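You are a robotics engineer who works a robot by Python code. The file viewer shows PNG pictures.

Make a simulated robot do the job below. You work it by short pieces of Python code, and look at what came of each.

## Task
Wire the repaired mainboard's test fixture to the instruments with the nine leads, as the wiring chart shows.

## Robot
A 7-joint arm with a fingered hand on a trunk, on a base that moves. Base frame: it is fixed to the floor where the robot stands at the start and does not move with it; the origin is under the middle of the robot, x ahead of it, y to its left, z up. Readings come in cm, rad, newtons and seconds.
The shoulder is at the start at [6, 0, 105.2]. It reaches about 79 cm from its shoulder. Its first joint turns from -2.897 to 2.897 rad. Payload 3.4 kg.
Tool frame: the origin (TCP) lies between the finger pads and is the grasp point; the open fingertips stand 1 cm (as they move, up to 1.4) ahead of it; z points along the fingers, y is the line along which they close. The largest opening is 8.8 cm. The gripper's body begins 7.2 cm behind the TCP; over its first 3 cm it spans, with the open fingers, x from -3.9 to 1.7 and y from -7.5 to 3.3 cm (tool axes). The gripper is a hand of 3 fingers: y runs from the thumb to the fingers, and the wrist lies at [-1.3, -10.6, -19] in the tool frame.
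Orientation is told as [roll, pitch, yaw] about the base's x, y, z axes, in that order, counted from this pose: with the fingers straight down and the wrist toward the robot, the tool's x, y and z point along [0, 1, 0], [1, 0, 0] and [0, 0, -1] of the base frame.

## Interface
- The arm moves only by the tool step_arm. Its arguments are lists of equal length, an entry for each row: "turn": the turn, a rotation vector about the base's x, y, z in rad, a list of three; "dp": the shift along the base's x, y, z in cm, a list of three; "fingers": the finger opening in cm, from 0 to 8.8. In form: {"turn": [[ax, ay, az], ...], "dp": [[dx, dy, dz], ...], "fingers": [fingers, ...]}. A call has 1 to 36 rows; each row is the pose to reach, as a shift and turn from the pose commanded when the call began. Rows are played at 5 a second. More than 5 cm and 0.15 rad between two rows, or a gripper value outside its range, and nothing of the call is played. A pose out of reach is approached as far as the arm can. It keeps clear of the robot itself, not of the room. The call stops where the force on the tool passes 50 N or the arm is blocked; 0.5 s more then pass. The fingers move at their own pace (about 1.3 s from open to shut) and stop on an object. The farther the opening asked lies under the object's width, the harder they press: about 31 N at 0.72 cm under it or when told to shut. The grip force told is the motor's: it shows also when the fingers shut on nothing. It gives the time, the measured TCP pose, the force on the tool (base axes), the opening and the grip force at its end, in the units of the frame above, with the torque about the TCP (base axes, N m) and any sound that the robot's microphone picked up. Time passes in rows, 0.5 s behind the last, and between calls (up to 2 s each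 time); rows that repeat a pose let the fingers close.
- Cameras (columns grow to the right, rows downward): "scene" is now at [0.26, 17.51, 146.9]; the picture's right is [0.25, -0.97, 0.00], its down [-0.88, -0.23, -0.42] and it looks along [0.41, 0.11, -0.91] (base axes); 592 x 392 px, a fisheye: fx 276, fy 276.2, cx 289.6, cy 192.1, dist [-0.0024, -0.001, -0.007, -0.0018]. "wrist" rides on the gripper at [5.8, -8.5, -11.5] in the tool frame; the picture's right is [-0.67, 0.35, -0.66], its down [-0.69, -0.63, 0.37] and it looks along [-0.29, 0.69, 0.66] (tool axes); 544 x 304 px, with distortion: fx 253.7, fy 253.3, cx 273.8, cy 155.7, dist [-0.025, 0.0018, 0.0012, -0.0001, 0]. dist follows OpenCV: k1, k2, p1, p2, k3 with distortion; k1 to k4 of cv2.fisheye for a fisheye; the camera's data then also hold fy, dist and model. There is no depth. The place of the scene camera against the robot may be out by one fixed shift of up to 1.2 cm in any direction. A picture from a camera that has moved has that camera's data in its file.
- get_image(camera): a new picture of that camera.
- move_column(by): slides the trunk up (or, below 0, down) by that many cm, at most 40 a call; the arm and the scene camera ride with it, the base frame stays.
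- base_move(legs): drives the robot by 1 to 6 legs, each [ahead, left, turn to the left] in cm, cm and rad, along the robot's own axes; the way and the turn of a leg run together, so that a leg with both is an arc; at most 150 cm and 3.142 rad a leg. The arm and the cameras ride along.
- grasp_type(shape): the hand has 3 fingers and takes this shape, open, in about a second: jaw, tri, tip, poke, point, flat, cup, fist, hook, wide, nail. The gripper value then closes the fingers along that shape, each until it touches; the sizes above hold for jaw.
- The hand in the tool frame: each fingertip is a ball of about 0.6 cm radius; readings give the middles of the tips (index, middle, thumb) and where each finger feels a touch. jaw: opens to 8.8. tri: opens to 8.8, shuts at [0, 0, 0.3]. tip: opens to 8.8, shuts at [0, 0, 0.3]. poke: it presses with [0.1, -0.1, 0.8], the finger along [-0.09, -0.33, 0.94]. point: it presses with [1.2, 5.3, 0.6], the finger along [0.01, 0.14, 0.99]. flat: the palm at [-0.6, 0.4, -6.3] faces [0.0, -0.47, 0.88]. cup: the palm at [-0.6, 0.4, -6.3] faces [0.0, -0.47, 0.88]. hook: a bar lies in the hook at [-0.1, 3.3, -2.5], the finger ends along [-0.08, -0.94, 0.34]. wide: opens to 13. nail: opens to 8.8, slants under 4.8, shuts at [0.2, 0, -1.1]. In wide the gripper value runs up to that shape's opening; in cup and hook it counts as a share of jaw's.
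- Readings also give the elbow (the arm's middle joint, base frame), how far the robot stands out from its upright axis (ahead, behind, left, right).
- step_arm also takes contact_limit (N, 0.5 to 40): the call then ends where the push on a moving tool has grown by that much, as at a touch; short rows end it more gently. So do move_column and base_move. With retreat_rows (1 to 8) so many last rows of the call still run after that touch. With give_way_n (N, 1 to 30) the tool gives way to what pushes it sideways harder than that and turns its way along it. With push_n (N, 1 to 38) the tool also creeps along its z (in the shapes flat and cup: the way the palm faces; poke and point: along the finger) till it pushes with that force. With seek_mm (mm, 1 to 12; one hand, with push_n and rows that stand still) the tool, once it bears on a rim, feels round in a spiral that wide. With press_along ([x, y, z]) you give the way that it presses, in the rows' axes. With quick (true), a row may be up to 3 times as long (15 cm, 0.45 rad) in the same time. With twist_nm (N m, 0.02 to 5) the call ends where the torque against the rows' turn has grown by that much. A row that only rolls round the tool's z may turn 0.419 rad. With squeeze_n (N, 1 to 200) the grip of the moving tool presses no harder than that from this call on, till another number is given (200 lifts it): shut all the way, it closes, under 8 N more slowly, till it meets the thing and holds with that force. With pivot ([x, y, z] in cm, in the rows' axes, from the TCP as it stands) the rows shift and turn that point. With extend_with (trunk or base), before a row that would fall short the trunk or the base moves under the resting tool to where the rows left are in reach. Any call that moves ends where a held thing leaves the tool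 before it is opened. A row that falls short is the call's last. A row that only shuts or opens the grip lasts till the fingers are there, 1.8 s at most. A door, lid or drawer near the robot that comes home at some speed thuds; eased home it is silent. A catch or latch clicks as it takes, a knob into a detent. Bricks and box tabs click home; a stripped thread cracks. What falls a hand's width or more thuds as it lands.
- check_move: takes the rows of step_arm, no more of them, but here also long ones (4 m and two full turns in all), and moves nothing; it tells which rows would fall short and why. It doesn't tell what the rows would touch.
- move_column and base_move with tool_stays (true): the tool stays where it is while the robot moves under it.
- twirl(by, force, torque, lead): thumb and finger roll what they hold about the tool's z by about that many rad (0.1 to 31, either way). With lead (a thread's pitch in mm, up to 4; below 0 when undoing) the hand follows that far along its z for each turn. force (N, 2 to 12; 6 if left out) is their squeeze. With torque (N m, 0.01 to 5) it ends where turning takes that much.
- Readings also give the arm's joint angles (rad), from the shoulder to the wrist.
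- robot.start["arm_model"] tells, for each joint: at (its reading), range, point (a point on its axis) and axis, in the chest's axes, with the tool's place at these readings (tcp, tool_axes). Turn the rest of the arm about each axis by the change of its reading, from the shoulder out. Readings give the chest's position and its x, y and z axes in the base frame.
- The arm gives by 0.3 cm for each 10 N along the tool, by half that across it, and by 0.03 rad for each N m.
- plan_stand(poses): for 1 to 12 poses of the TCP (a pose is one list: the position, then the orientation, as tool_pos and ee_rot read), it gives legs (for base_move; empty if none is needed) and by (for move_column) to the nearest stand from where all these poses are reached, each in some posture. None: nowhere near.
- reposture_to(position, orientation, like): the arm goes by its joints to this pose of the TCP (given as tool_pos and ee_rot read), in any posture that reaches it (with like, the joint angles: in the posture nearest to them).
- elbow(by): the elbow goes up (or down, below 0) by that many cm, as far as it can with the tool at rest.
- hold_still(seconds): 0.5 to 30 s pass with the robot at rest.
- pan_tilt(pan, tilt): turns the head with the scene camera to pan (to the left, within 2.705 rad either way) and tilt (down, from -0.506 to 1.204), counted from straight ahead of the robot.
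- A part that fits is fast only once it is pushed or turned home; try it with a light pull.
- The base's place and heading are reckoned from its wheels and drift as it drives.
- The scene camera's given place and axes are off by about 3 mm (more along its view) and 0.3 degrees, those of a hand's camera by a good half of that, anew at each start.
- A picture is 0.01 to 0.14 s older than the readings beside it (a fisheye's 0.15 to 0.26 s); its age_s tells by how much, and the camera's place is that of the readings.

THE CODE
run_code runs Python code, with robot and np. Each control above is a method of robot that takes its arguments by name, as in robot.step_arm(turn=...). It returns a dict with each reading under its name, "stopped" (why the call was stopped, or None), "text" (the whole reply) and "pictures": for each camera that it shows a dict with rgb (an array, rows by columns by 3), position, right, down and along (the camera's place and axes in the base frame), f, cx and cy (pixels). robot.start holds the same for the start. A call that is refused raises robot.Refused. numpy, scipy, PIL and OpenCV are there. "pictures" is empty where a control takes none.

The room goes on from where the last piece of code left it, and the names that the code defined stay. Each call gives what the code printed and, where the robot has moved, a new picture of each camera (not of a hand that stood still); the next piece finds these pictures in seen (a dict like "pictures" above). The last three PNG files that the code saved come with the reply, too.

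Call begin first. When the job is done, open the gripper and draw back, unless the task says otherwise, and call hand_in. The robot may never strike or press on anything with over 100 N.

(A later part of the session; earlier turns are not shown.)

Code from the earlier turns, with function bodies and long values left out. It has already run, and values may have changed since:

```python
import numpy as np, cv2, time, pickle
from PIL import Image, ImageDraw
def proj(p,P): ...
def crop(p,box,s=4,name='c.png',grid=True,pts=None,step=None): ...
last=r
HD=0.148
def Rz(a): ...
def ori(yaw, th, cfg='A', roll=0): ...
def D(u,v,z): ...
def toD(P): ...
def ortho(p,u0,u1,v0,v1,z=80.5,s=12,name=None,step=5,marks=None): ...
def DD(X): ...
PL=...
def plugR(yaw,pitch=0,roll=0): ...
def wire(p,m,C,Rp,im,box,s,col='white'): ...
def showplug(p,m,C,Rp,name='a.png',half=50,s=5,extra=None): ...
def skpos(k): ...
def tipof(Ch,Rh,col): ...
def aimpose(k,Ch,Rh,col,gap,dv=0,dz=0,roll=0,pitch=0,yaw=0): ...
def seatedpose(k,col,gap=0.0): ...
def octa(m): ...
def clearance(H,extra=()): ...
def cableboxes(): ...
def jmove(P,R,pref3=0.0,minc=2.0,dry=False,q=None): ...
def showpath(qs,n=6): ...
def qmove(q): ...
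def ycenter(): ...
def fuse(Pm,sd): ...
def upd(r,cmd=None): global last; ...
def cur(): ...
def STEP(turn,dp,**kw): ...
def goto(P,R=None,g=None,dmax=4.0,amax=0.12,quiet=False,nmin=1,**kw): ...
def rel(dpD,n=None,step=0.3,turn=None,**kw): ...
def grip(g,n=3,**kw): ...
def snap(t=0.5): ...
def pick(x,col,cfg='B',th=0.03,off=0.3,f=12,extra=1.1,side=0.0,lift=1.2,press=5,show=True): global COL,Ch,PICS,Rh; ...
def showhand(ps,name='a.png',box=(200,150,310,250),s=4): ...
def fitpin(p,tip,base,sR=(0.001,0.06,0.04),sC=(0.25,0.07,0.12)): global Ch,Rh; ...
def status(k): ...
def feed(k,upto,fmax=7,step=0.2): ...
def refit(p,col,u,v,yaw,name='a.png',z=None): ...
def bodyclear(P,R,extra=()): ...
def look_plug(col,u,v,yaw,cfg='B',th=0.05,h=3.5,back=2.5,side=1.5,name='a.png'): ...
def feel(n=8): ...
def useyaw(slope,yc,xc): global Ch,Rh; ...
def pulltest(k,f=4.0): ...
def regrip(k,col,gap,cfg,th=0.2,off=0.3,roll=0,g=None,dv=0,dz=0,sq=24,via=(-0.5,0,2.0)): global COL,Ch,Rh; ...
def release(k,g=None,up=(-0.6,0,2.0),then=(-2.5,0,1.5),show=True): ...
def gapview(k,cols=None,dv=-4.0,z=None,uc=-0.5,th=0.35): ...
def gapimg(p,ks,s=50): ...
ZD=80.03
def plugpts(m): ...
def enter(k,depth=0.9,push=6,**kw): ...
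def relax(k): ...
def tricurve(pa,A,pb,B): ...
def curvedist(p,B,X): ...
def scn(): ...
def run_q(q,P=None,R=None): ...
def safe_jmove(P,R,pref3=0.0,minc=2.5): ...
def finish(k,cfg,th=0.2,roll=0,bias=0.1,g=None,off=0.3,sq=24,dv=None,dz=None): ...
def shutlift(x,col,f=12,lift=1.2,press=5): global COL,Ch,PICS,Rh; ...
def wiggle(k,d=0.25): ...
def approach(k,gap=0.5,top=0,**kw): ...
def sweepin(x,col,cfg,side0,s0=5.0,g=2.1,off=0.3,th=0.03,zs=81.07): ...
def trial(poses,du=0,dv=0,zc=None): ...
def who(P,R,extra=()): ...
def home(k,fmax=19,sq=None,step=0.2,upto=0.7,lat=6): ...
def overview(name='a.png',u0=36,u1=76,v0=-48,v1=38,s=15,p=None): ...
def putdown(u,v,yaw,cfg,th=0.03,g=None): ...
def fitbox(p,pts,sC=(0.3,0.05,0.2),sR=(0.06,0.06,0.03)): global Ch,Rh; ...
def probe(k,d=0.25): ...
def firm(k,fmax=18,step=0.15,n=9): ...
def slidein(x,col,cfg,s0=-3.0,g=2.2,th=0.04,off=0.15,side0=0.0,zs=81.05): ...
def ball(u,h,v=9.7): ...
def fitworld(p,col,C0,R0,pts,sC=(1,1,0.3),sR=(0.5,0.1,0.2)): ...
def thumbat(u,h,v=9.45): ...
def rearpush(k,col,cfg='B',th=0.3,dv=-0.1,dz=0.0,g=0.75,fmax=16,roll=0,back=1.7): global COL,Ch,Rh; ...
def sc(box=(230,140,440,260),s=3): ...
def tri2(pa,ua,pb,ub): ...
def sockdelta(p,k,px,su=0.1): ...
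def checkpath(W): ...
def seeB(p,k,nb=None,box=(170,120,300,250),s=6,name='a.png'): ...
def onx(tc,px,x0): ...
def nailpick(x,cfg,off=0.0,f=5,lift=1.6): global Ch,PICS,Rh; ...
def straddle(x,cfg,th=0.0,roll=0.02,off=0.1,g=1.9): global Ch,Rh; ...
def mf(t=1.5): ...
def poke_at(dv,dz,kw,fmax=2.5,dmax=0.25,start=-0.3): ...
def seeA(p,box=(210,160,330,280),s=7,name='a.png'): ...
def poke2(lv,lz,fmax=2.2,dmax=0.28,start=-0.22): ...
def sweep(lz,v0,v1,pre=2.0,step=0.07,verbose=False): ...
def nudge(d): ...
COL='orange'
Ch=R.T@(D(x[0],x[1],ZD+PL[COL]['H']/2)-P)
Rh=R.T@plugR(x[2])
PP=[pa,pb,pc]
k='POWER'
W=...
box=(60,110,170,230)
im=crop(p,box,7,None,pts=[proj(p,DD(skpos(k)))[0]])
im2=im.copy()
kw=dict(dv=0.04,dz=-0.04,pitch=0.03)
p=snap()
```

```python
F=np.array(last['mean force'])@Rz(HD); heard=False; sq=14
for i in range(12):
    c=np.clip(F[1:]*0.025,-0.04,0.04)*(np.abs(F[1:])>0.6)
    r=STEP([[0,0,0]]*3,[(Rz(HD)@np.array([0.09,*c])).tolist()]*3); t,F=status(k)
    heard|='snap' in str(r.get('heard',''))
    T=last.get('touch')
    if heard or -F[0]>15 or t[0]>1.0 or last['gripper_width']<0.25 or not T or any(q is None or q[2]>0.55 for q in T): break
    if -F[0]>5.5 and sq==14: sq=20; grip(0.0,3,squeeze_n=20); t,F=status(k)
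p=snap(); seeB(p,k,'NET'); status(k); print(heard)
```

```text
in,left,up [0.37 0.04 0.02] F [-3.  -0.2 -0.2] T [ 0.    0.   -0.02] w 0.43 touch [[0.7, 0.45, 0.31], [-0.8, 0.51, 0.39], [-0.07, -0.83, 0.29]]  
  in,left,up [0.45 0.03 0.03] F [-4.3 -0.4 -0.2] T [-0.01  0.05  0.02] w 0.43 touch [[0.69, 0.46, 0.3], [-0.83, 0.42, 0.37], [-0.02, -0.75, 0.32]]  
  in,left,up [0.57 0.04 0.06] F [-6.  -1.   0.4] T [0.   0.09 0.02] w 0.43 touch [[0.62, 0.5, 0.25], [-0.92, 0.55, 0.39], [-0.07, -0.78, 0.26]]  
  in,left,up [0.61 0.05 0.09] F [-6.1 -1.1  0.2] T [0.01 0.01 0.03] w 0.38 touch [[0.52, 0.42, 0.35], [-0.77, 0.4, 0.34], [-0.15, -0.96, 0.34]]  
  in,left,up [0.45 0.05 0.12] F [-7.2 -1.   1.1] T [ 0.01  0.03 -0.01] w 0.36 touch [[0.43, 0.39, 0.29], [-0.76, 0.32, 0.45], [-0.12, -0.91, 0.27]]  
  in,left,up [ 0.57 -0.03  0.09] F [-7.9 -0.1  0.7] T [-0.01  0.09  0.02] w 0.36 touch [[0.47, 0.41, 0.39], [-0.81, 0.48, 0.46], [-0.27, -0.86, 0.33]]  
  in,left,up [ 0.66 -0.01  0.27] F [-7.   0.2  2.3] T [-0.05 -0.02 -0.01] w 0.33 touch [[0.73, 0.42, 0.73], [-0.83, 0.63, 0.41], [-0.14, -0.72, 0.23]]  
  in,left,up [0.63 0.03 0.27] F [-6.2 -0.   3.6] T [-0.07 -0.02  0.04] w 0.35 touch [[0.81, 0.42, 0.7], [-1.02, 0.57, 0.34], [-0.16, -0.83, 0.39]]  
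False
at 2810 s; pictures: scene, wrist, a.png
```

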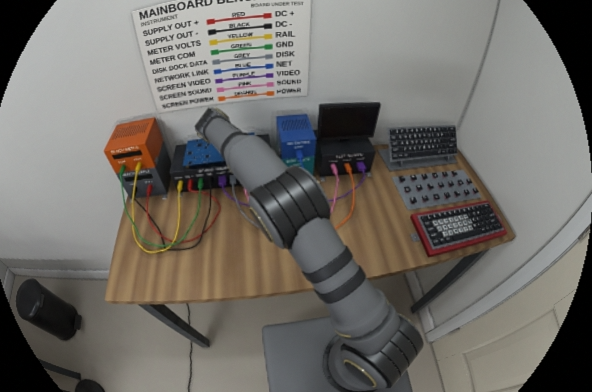

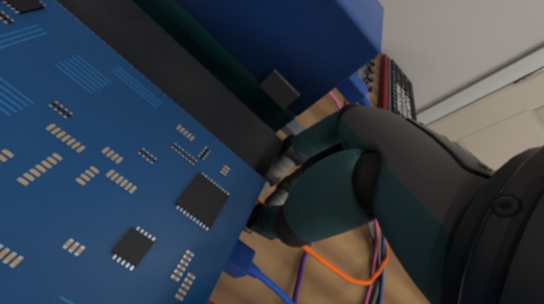

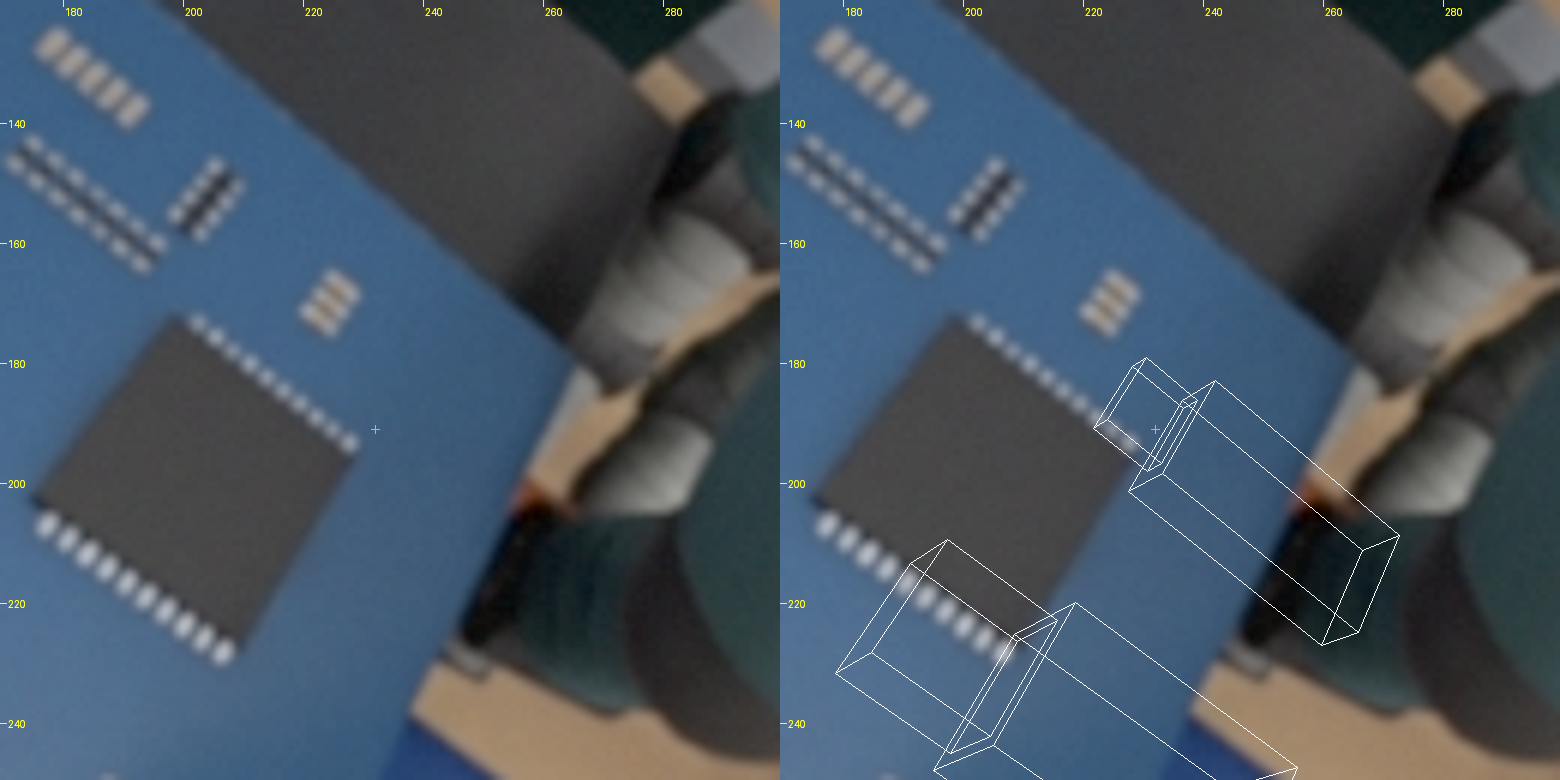

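```python
nudge([-0.15,0,0]); grip(1.75,5); status(k)
P,R=cur(); R2=ori(-0.007,0.3,'B'); P2=P+Rz(HD)@np.array([-0.6,0,0.1])
goto(P2,R2,dmax=0.3,amax=0.05,contact_limit=3); p=snap(); status(k)
box=(190,140,300,250); im=crop(p,box,7,None,pts=[proj(p,DD(skpos(k)))[0]]); im2=im.copy(); wire(p,PL[COL],*seatedpose(k,COL),im2,np.array(box),7); wire(p,PL['blue'],*seatedpose('NET','blue'),im2,np.array(box),7)
Image.fromarray(np.clip((np.hstack([np.array(im),np.array(im2)])/255.)**0.7*290,0,255).astype(np.uint8)).save('a.png')
```

```text
in,left,up [ 0.76 -0.13  0.21] F [-0.6 -0.5 -0.1] T [ 0.01 -0.    0.  ] w 0.0 touch None  
  in,left,up [ 0.78 -0.13  0.19] F [-0.2  0.2  0.2] T [-0.02 -0.03  0.  ] w 1.75 touch None  
at [ 70.1  -10.89  85.34] q [-0.712, 0.663, -0.283, 1.365, -0.552, 1.271, 2.361] F [-0.2  0.4 -0.3] w 1.75
  in,left,up [0.26 0.01 0.67] F [ 0.6 -0.2  0.5] T [-0.   -0.01 -0.03] w 1.75 touch None
at 2817 s; pictures: scene, wrist, a.png
```

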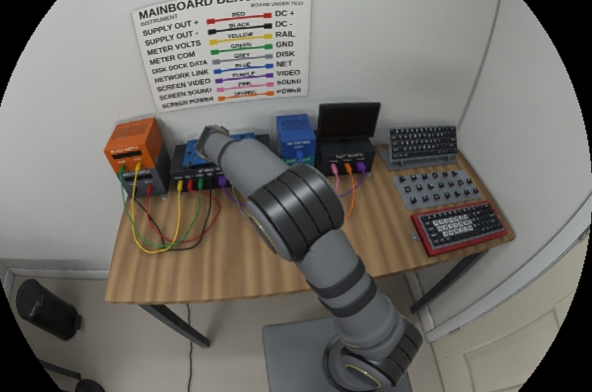

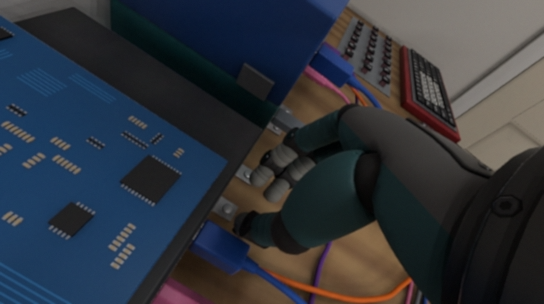

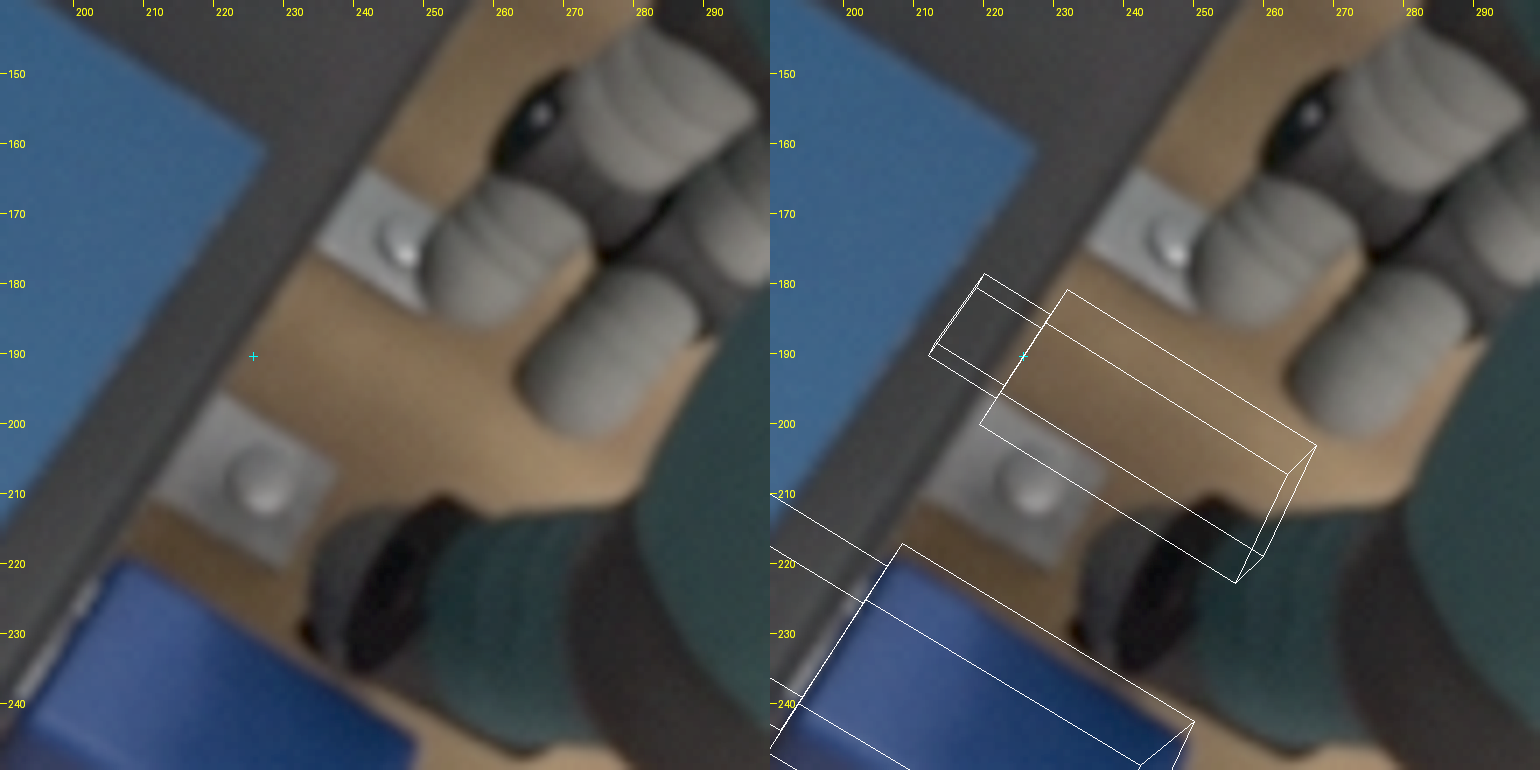

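```python
rel([-0.5,0,2.5],step=0.5,contact_limit=4); rel([-3,0,2],step=1,contact_limit=4)
goto(D(62,-13,89),ori(0.3,0.05,'B'),dmax=1.5,contact_limit=4); p=snap()
ortho(p,56,74,-20,-2,z=80.4,s=40,step=1,name='a.png')
```

```text
at [ 61.96 -12.93  89.  ] q [-0.738, 0.314, -0.248, 1.712, -0.592, 1.274, 2.007] F [-0.5  0.8  0.4] w 1.75
at 2823 s; pictures: scene, wrist, a.png
```

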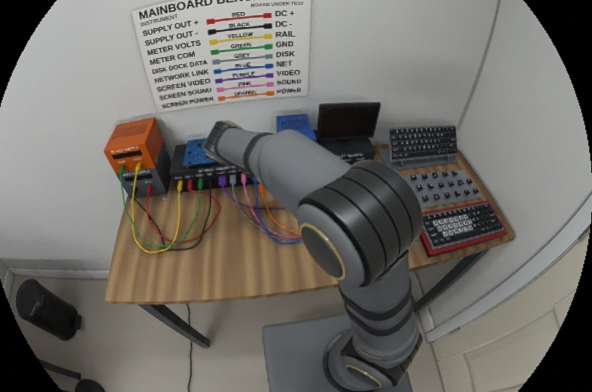

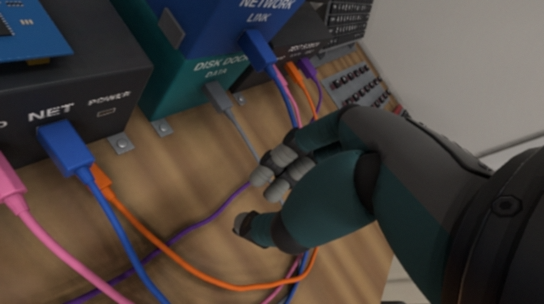

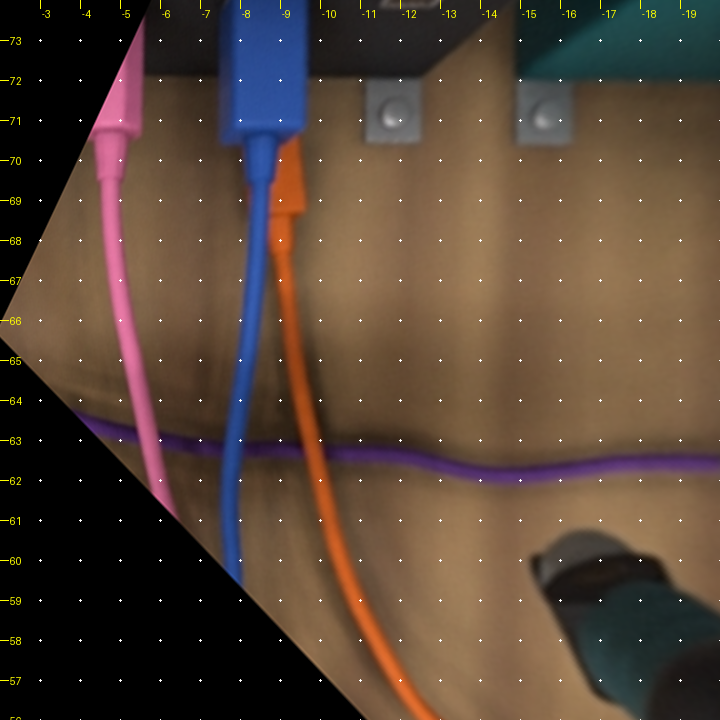

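```python
pA=p
goto(D(57,-17,89),ori(0.3,0.05,'B'),dmax=1.5,contact_limit=4); pB=snap()
def orangeline(p,z,us,v0=-20,v1=-6):
    s=40; a=np.array(ortho(p,50,72,v0,v1,z=z,s=s,step=100)).astype(float)
    m=np.clip((a[...,0]-a[...,1]*1.6)/(a[...,0]+20),0,1)*(a[...,2]<a[...,1]*0.62); out=[]
    for u in us:
        row=m[int((72-u)*s)-2:int((72-u)*s)+3].mean(0); 
        if row.max()<0.08: out.append(np.nan); continue
        w=row*(row>row.max()*0.5); out.append(v1-((np.arange(len(w))+.5)*w).sum()/w.sum()/s)
    return np.array(out)
us=[67,65,63,61,60,59,58,57,56]
print(toD(pA['position']),toD(pB['position']))
for z in (80.3,80.8,81.3,81.8,82.3): print(z,np.round(orangeline(pA,z,us),2),np.round(orangeline(pB,z,us)-orangeline(pA,z,us),2))
ortho(pB,48,74,-24,-2,z=80.8,s=35,step=2,name='a.png')
```

```text
at [ 57.05 -16.95  88.96] q [-0.749, 0.091, -0.26, 1.997, -0.661, 1.227, 2.061] F [-0.7  0.1  0.8] w 1.75
[ 64.366  -3.362 100.785] [ 59.546  -7.345 100.716]
80.3 [ -9.15  -9.42  -9.8  -10.28 -10.55 -10.93 -11.43 -11.99 -12.78] [-0.03 -0.01 -0.04  0.   -0.   -0.05 -0.06 -0.08 -0.18]
80.8 [ -9.    -9.27  -9.66 -10.13 -10.4  -10.8  -11.3  -11.91 -12.77] [-0.12 -0.08 -0.08 -0.06 -0.07 -0.1  -0.1  -0.09 -0.15]
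81.3 [ -8.85  -9.12  -9.53  -9.98 -10.26 -10.68 -11.19 -11.81 -12.78] [-0.21 -0.16 -0.11 -0.13 -0.13 -0.14 -0.13 -0.11 -0.11]
81.8 [ -8.7   -8.97  -9.38  -9.83 -10.14 -10.55 -11.08 -11.74 -12.81] [-0.34 -0.25 -0.19 -0.2  -0.18 -0.18 -0.16 -0.12 -0.05]
82.3 [ -8.56  -8.81  -9.23  -9.69 -10.   -10.44 -10.98 -11.69 -12.83] [-0.49 -0.33 -0.26 -0.25 -0.23 -0.21 -0.18 -0.1   0.01]
at 2827 s; pictures: scene, wrist, a.png
```

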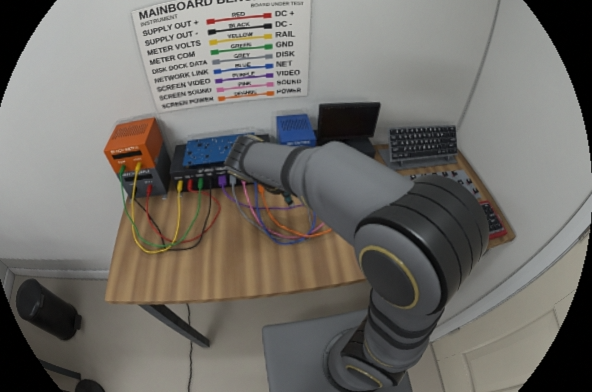

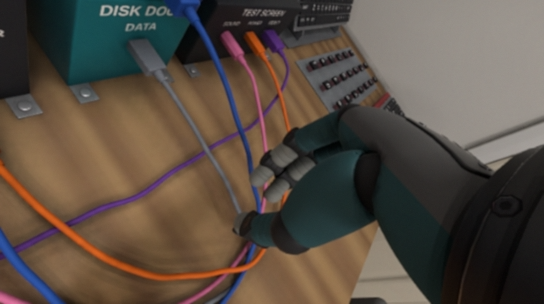

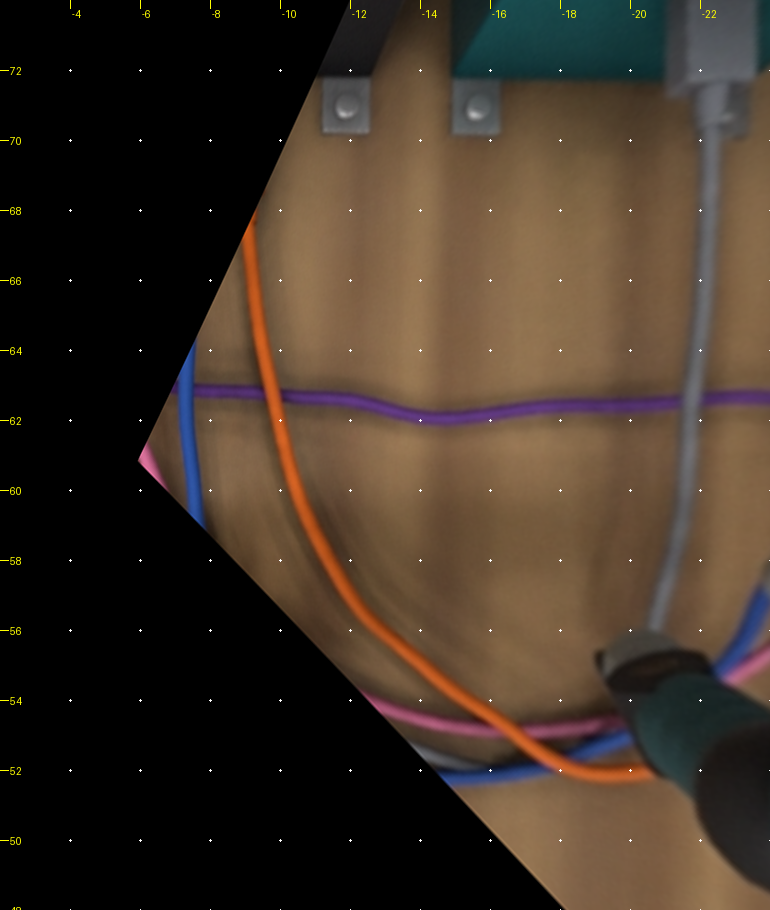

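```python
R=ori(0.27,0.03,'B'); c=np.array([60.3,-10.35])
goto(D(*c,85),R,g=1.7,dmax=1.5,contact_limit=4); snap(); goto(D(*c,82),R,dmax=0.6,quiet=True,contact_limit=3); snap(); goto(D(*c,81.1),R,dmax=0.25,quiet=True,contact_limit=3); pa=snap(); print(toD(cur()[0]),last.get('touch'))
r=grip(0.0,7,squeeze_n=6); pb=snap(); print(last['gripper_width'],last.get('touch'),last['fingertips'])
rel([-0.6,0,0.5],step=0.25,contact_limit=4); pc=snap(); print(last['gripper_width'],last.get('touch'))
Image.fromarray(np.hstack([np.array(crop(q,(200,140,310,260),5,None)) for q in (pa,pb,pc)])).save('a.png')
```

```text
at [ 60.26 -10.39  85.09] q [-0.771, 0.393, -0.208, 1.731, -0.572, 1.267, 2.112] F [ 0.1 -0.3  0.5] w 1.72
[ 60.441 -10.327  81.174] None
0.0 None [[0.72, 0.28, 0.42], [-0.71, 0.29, 0.32], [0.04, -0.84, 0.41]]
0.0 None
at 2840 s; pictures: scene, wrist, a.png
```

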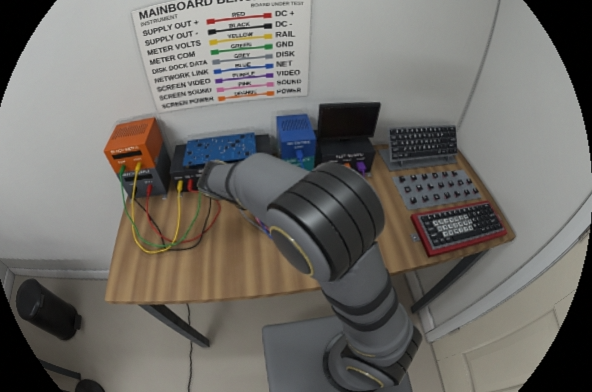

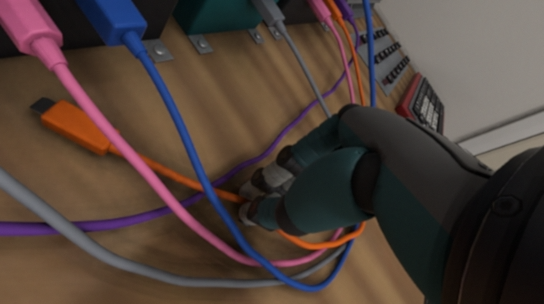

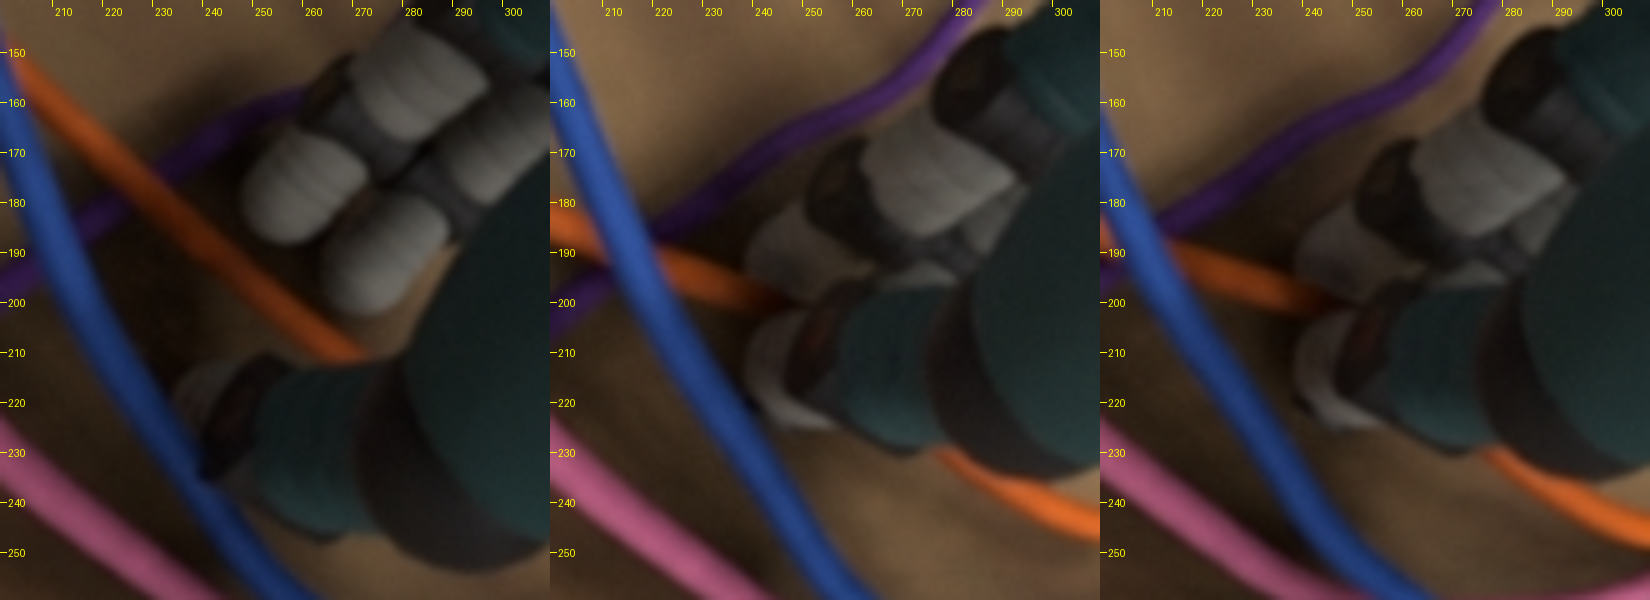

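```python
goto(D(58,-11.3,81.9),ori(0.0,0.03,'B'),dmax=0.4,amax=0.04,contact_limit=3); pa=snap()
goto(D(56,-14,82.3),ori(-0.25,0.03,'B'),dmax=0.4,amax=0.04,contact_limit=3); pb=snap()
ortho(pb,52,74,-20,-2,z=80.5,s=35,step=2,name='a.png'); Image.fromarray(pa['rgb']).save('b.png')
```

```text
at [ 58.   -11.26  81.86] q [-0.777, 0.464, -0.227, 1.745, -0.463, 1.314, 2.335] F [-0.2  1.3  0. ] w 0.0
at [ 55.91 -14.07  82.4 ] q [-0.757, 0.424, -0.267, 1.789, -0.38, 1.391, 2.468] F [-0.6 -0.8  0.5] w 0.0
at 2846 s; pictures: scene, wrist, a.png, b.png
```

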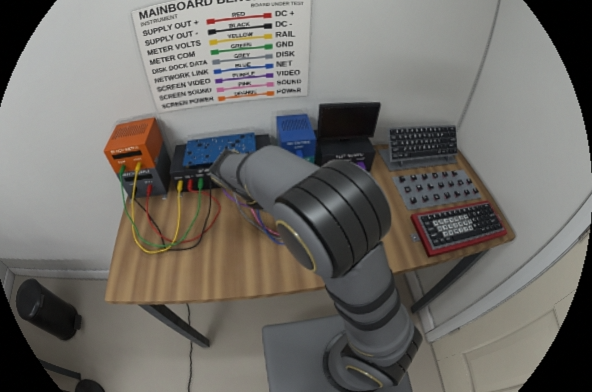

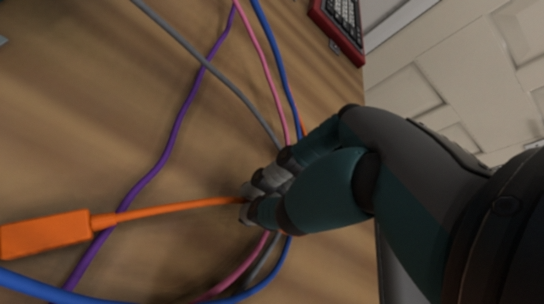

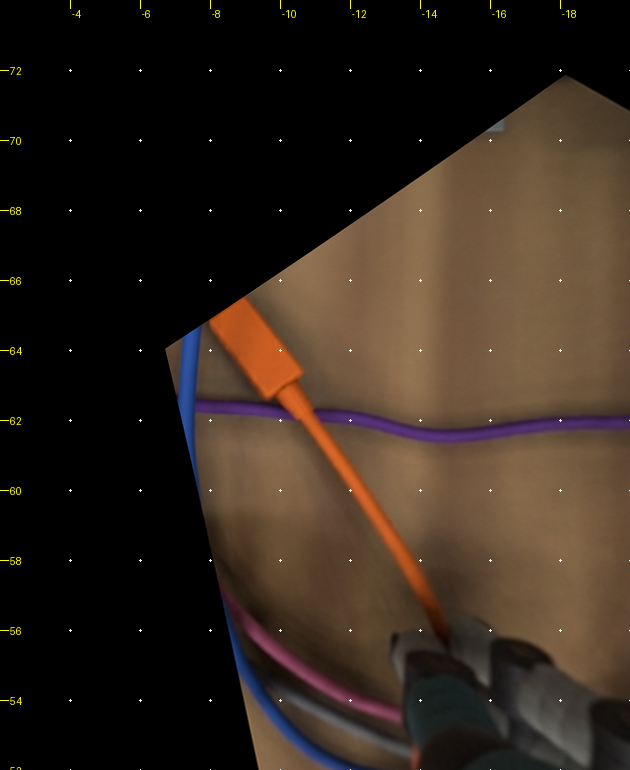

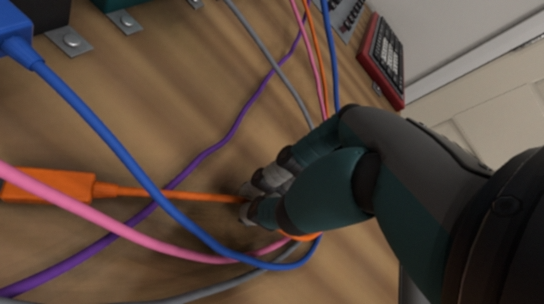

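```python
goto(D(55.8,-14.7,85.5),ori(-0.25,0.08,'B'),dmax=0.4,amax=0.04,contact_limit=3); pb=snap(1.0)
ortho(pb,52,74,-20,-2,z=80.8,s=35,step=2,name='a.png')
```

```text
at [ 55.95 -14.68  85.43] q [-0.773, 0.351, -0.281, 1.794, -0.419, 1.436, 2.482] F [-0.3  0.  -0.7] w 0.0
at 2849 s; pictures: scene, wrist, a.png
```

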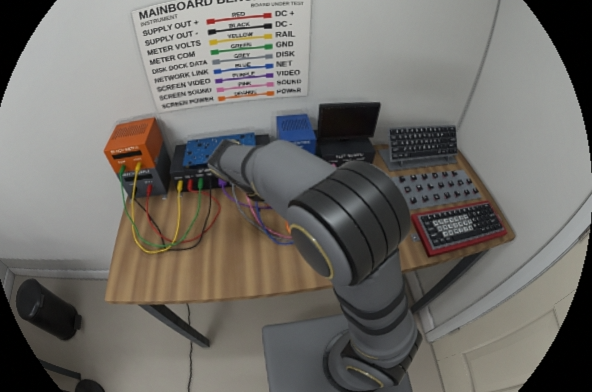

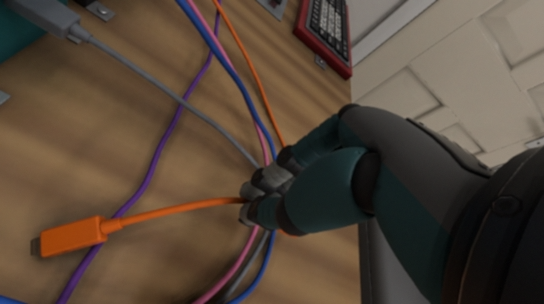

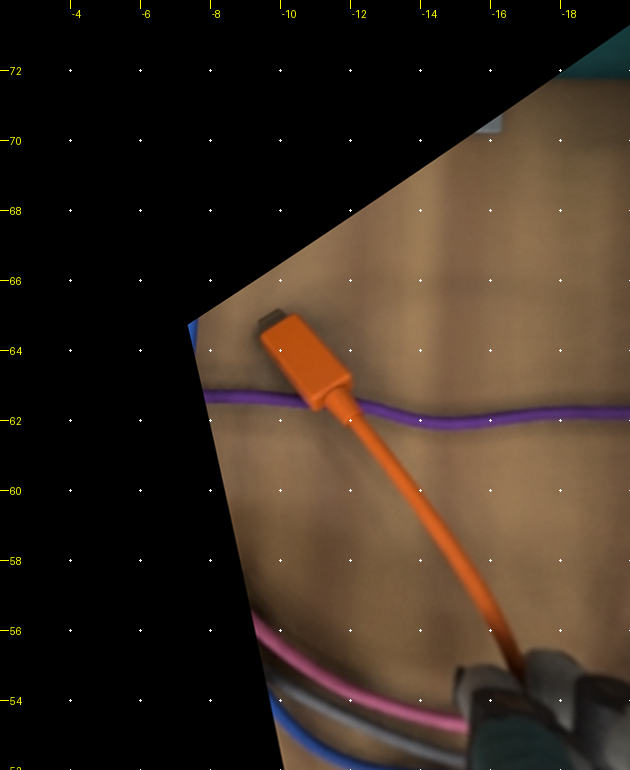

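```python
goto(D(56.3,-15.7,88.0),ori(-0.4,0.15,'B'),dmax=0.4,amax=0.04,contact_limit=3); pb=snap(1.5)
goto(D(56.3,-15.7,86.0),ori(-0.4,0.15,'B'),dmax=0.4,amax=0.04,contact_limit=3); pc=snap(1.0)
a=ortho(pb,52,74,-20,-2,z=80.8,s=30,step=2); b=ortho(pc,52,74,-20,-2,z=80.8,s=30,step=2); Image.fromarray(np.hstack([np.array(a),np.array(b)])).save('a.png')
```

```text
at [ 56.28 -15.71  88.02] q [-0.777, 0.319, -0.309, 1.758, -0.408, 1.522, 2.592] F [ 0.3 -0.5  0.7] w 0.0
at [ 56.33 -15.73  85.98] q [-0.773, 0.351, -0.307, 1.784, -0.403, 1.461, 2.616] F [0.1 0.1 0.2] w 0.0
at 2856 s; pictures: scene, wrist, a.png
```

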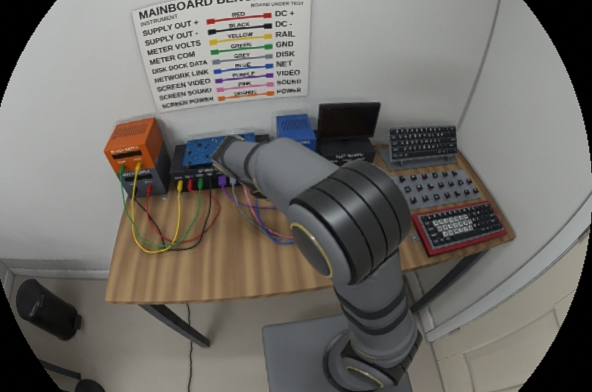

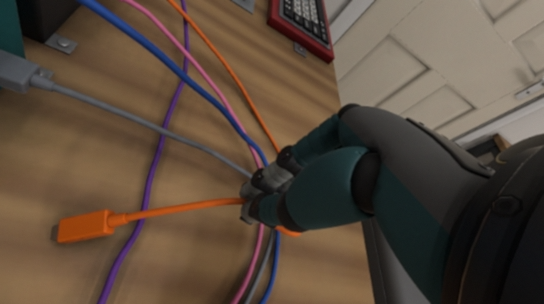

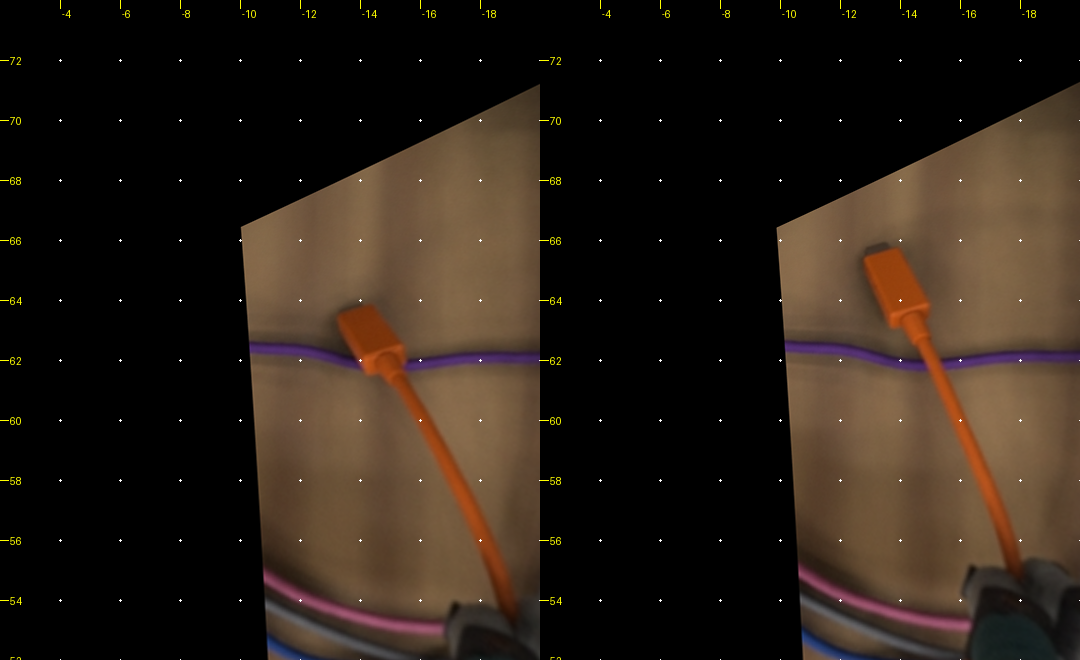

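```python
goto(D(54.9,-15.5,82.9),ori(-0.3,0.05,'B'),dmax=0.3,amax=0.03,contact_limit=3); pb=snap(1.0)
grip(0.5,4); grip(1.6,4); pc=snap(1.0)
a=ortho(pb,52,74,-20,-2,z=80.6,s=30,step=2); b=ortho(pc,52,74,-20,-2,z=80.6,s=30,step=2); Image.fromarray(np.hstack([np.array(a),np.array(b)])).save('a.png')
```

```text
at [ 54.87 -15.52  82.87] q [-0.756, 0.375, -0.281, 1.852, -0.386, 1.389, 2.515] F [ 0.1 -0.5 -0.4] w 0.0
at 2864 s; pictures: scene, wrist, a.png
```

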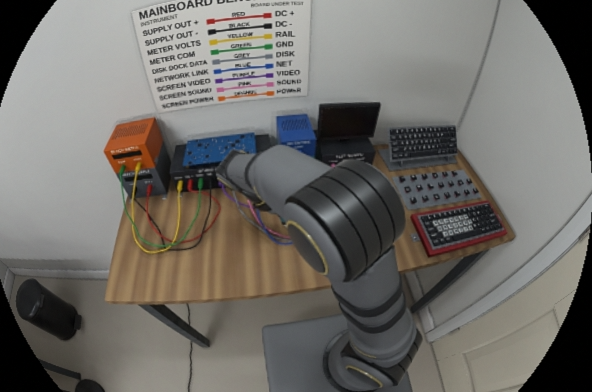

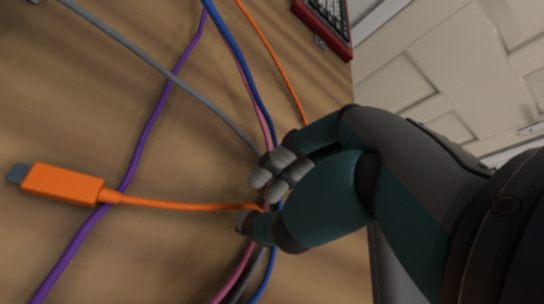

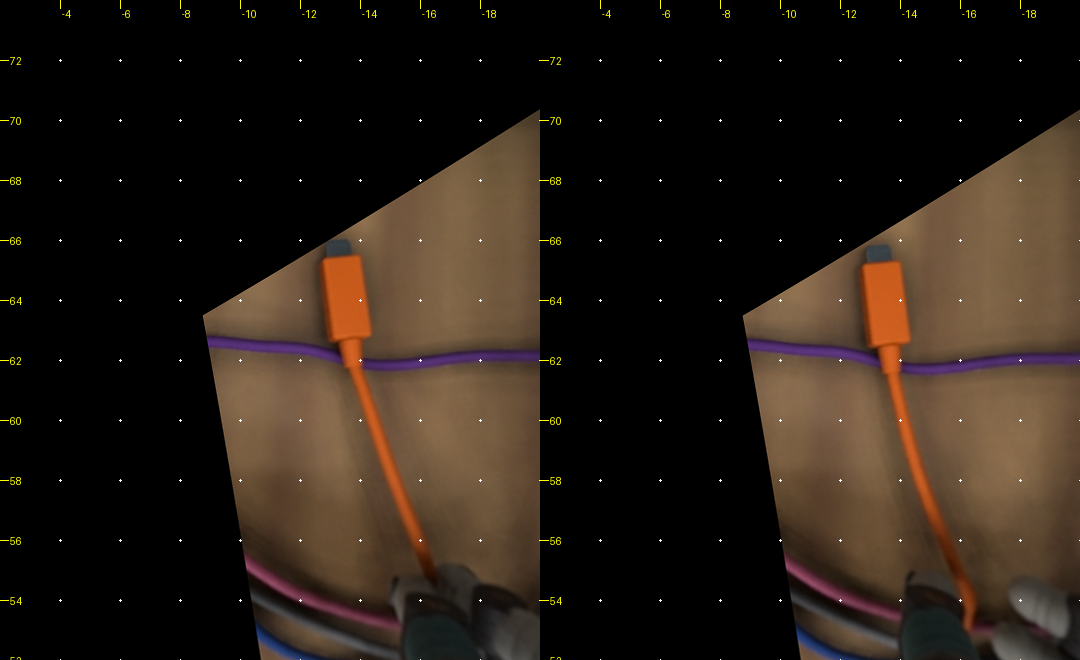

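```python
rel([0,0,4],step=0.6,contact_limit=3)
R=ori(0.08,0.05,'B'); goto(D(60.5,-13,86),R,g=2.0,dmax=1.5,contact_limit=4); p=snap()
x=refit(p,'orange',63.9,-13.5,0.08,z=ZD+0.5)
showplug(p,PL['orange'],D(x[0],x[1],ZD+0.5),plugR(x[2],-0.14),'b.png',half=35,s=9)
```

```text
at [ 60.63 -13.04  86.01] q [-0.738, 0.407, -0.248, 1.688, -0.517, 1.346, 2.203] F [-0.4 -0.1  0.3] w 1.89
fit [ 63.988 -13.167   0.127] 0.043 [-0.738, 0.407, -0.248, 1.688, -0.518, 1.344, 2.203]
at 2869 s; pictures: scene, wrist, a.png, b.png
```

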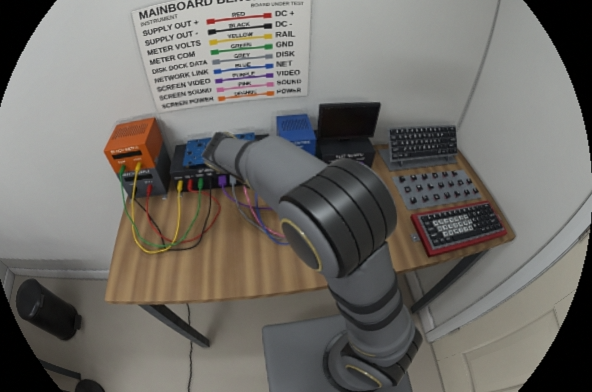

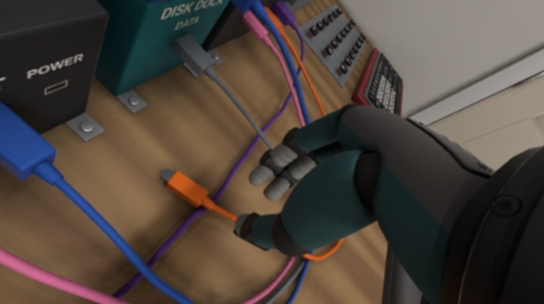

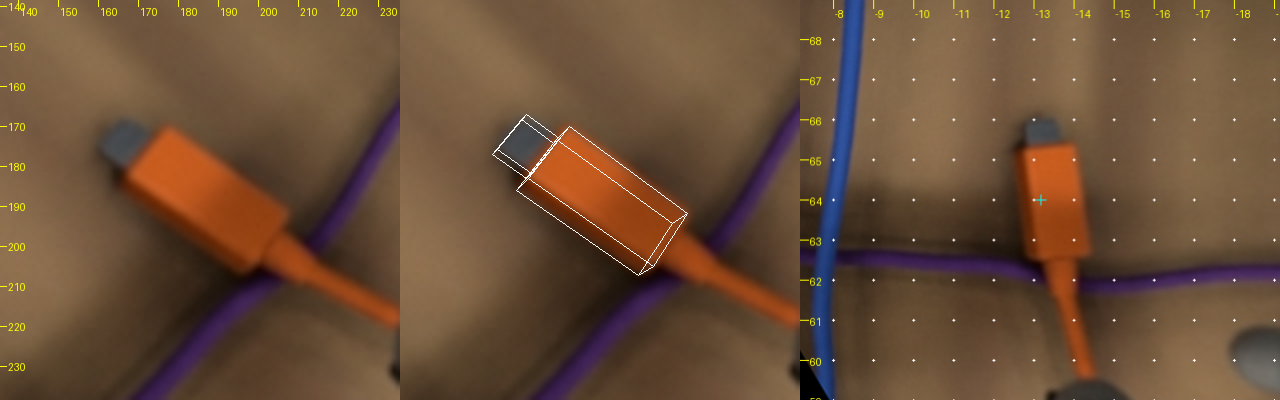

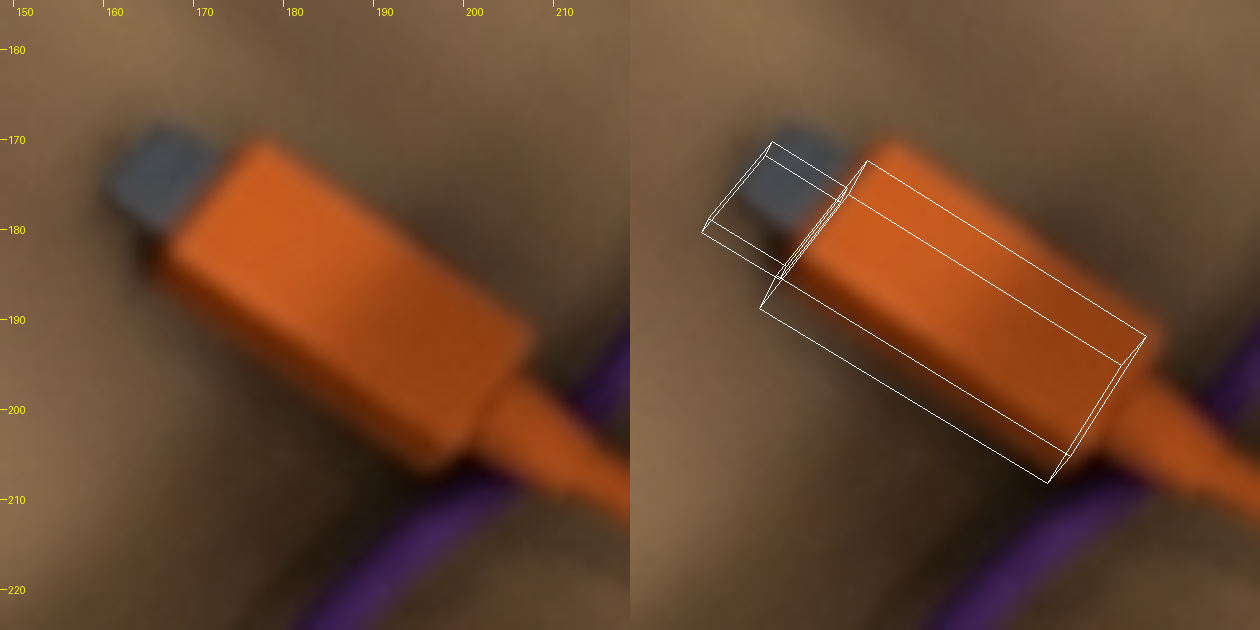

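```python
C,Rp=fitworld(p,'orange',D(64,-13.35,ZD+0.5),plugR(0.09,-0.14),dict(fru=(177.5,169.8),flu=(167,181.5),fld=(164.8,185),bru=(208,191.3),bld=(196.5,207),tru=(167,167.5),tlu=(159.8,175.3)),sC=(0.5,0.5,0.04),sR=(0.05,0.03,0.2))
cD=toD(C); ax=Rp[:,0]@Rz(HD); yaw=np.arctan2(ax[1],ax[0]); print(cD,yaw,np.arcsin(ax[2]))
showplug(p,PL['orange'],C,Rp,'b.png',half=35,s=9)
x=np.array([cD[0],cD[1],yaw]); Cw,Rw=C.copy(),Rp.copy()
pa=straddle(x,'B',th=-0.04,roll=0.005,off=0.2,g=1.9)
P,R=cur(); Ch=R.T@(Cw-P); Rh=R.T@Rw; print(Ch); showhand([pa],'a.png',box=(210,160,300,245),s=8)
```

```text
shift [ 0.001 -0.025  0.012] turn deg [ 0.653  0.081 -0.964] res [ 0.2  0.2  0.1  0.4  0.3  0.6 -0.6 -0.5 -0.8 -0.5  0.4 -0.1  0.2  0. ]
[ 63.997 -13.375  80.542] 0.07301729470527765 -0.14148453742330613
down 81.01 [[1.08, 1.58, 1.0], None, None]
pressed z 80.99 [0.85, 0.05, 4.24] [[1.07, 1.63, 0.98], None, [0.25, -1.86, 1.02]] [[0.69, 1.5, 0.24], [-0.68, 1.58, 0.3], [0.0, -1.57, 0.17]] [-0.036, -0.001, -1.349]
[ 0.318 -0.023  0.675] [None, None, [0.36, -1.8, 0.93]] [0.62, -0.04, 5.77]
[ 0.311 -0.023  0.478]
at 2878 s; pictures: scene, wrist, b.png, a.png
```

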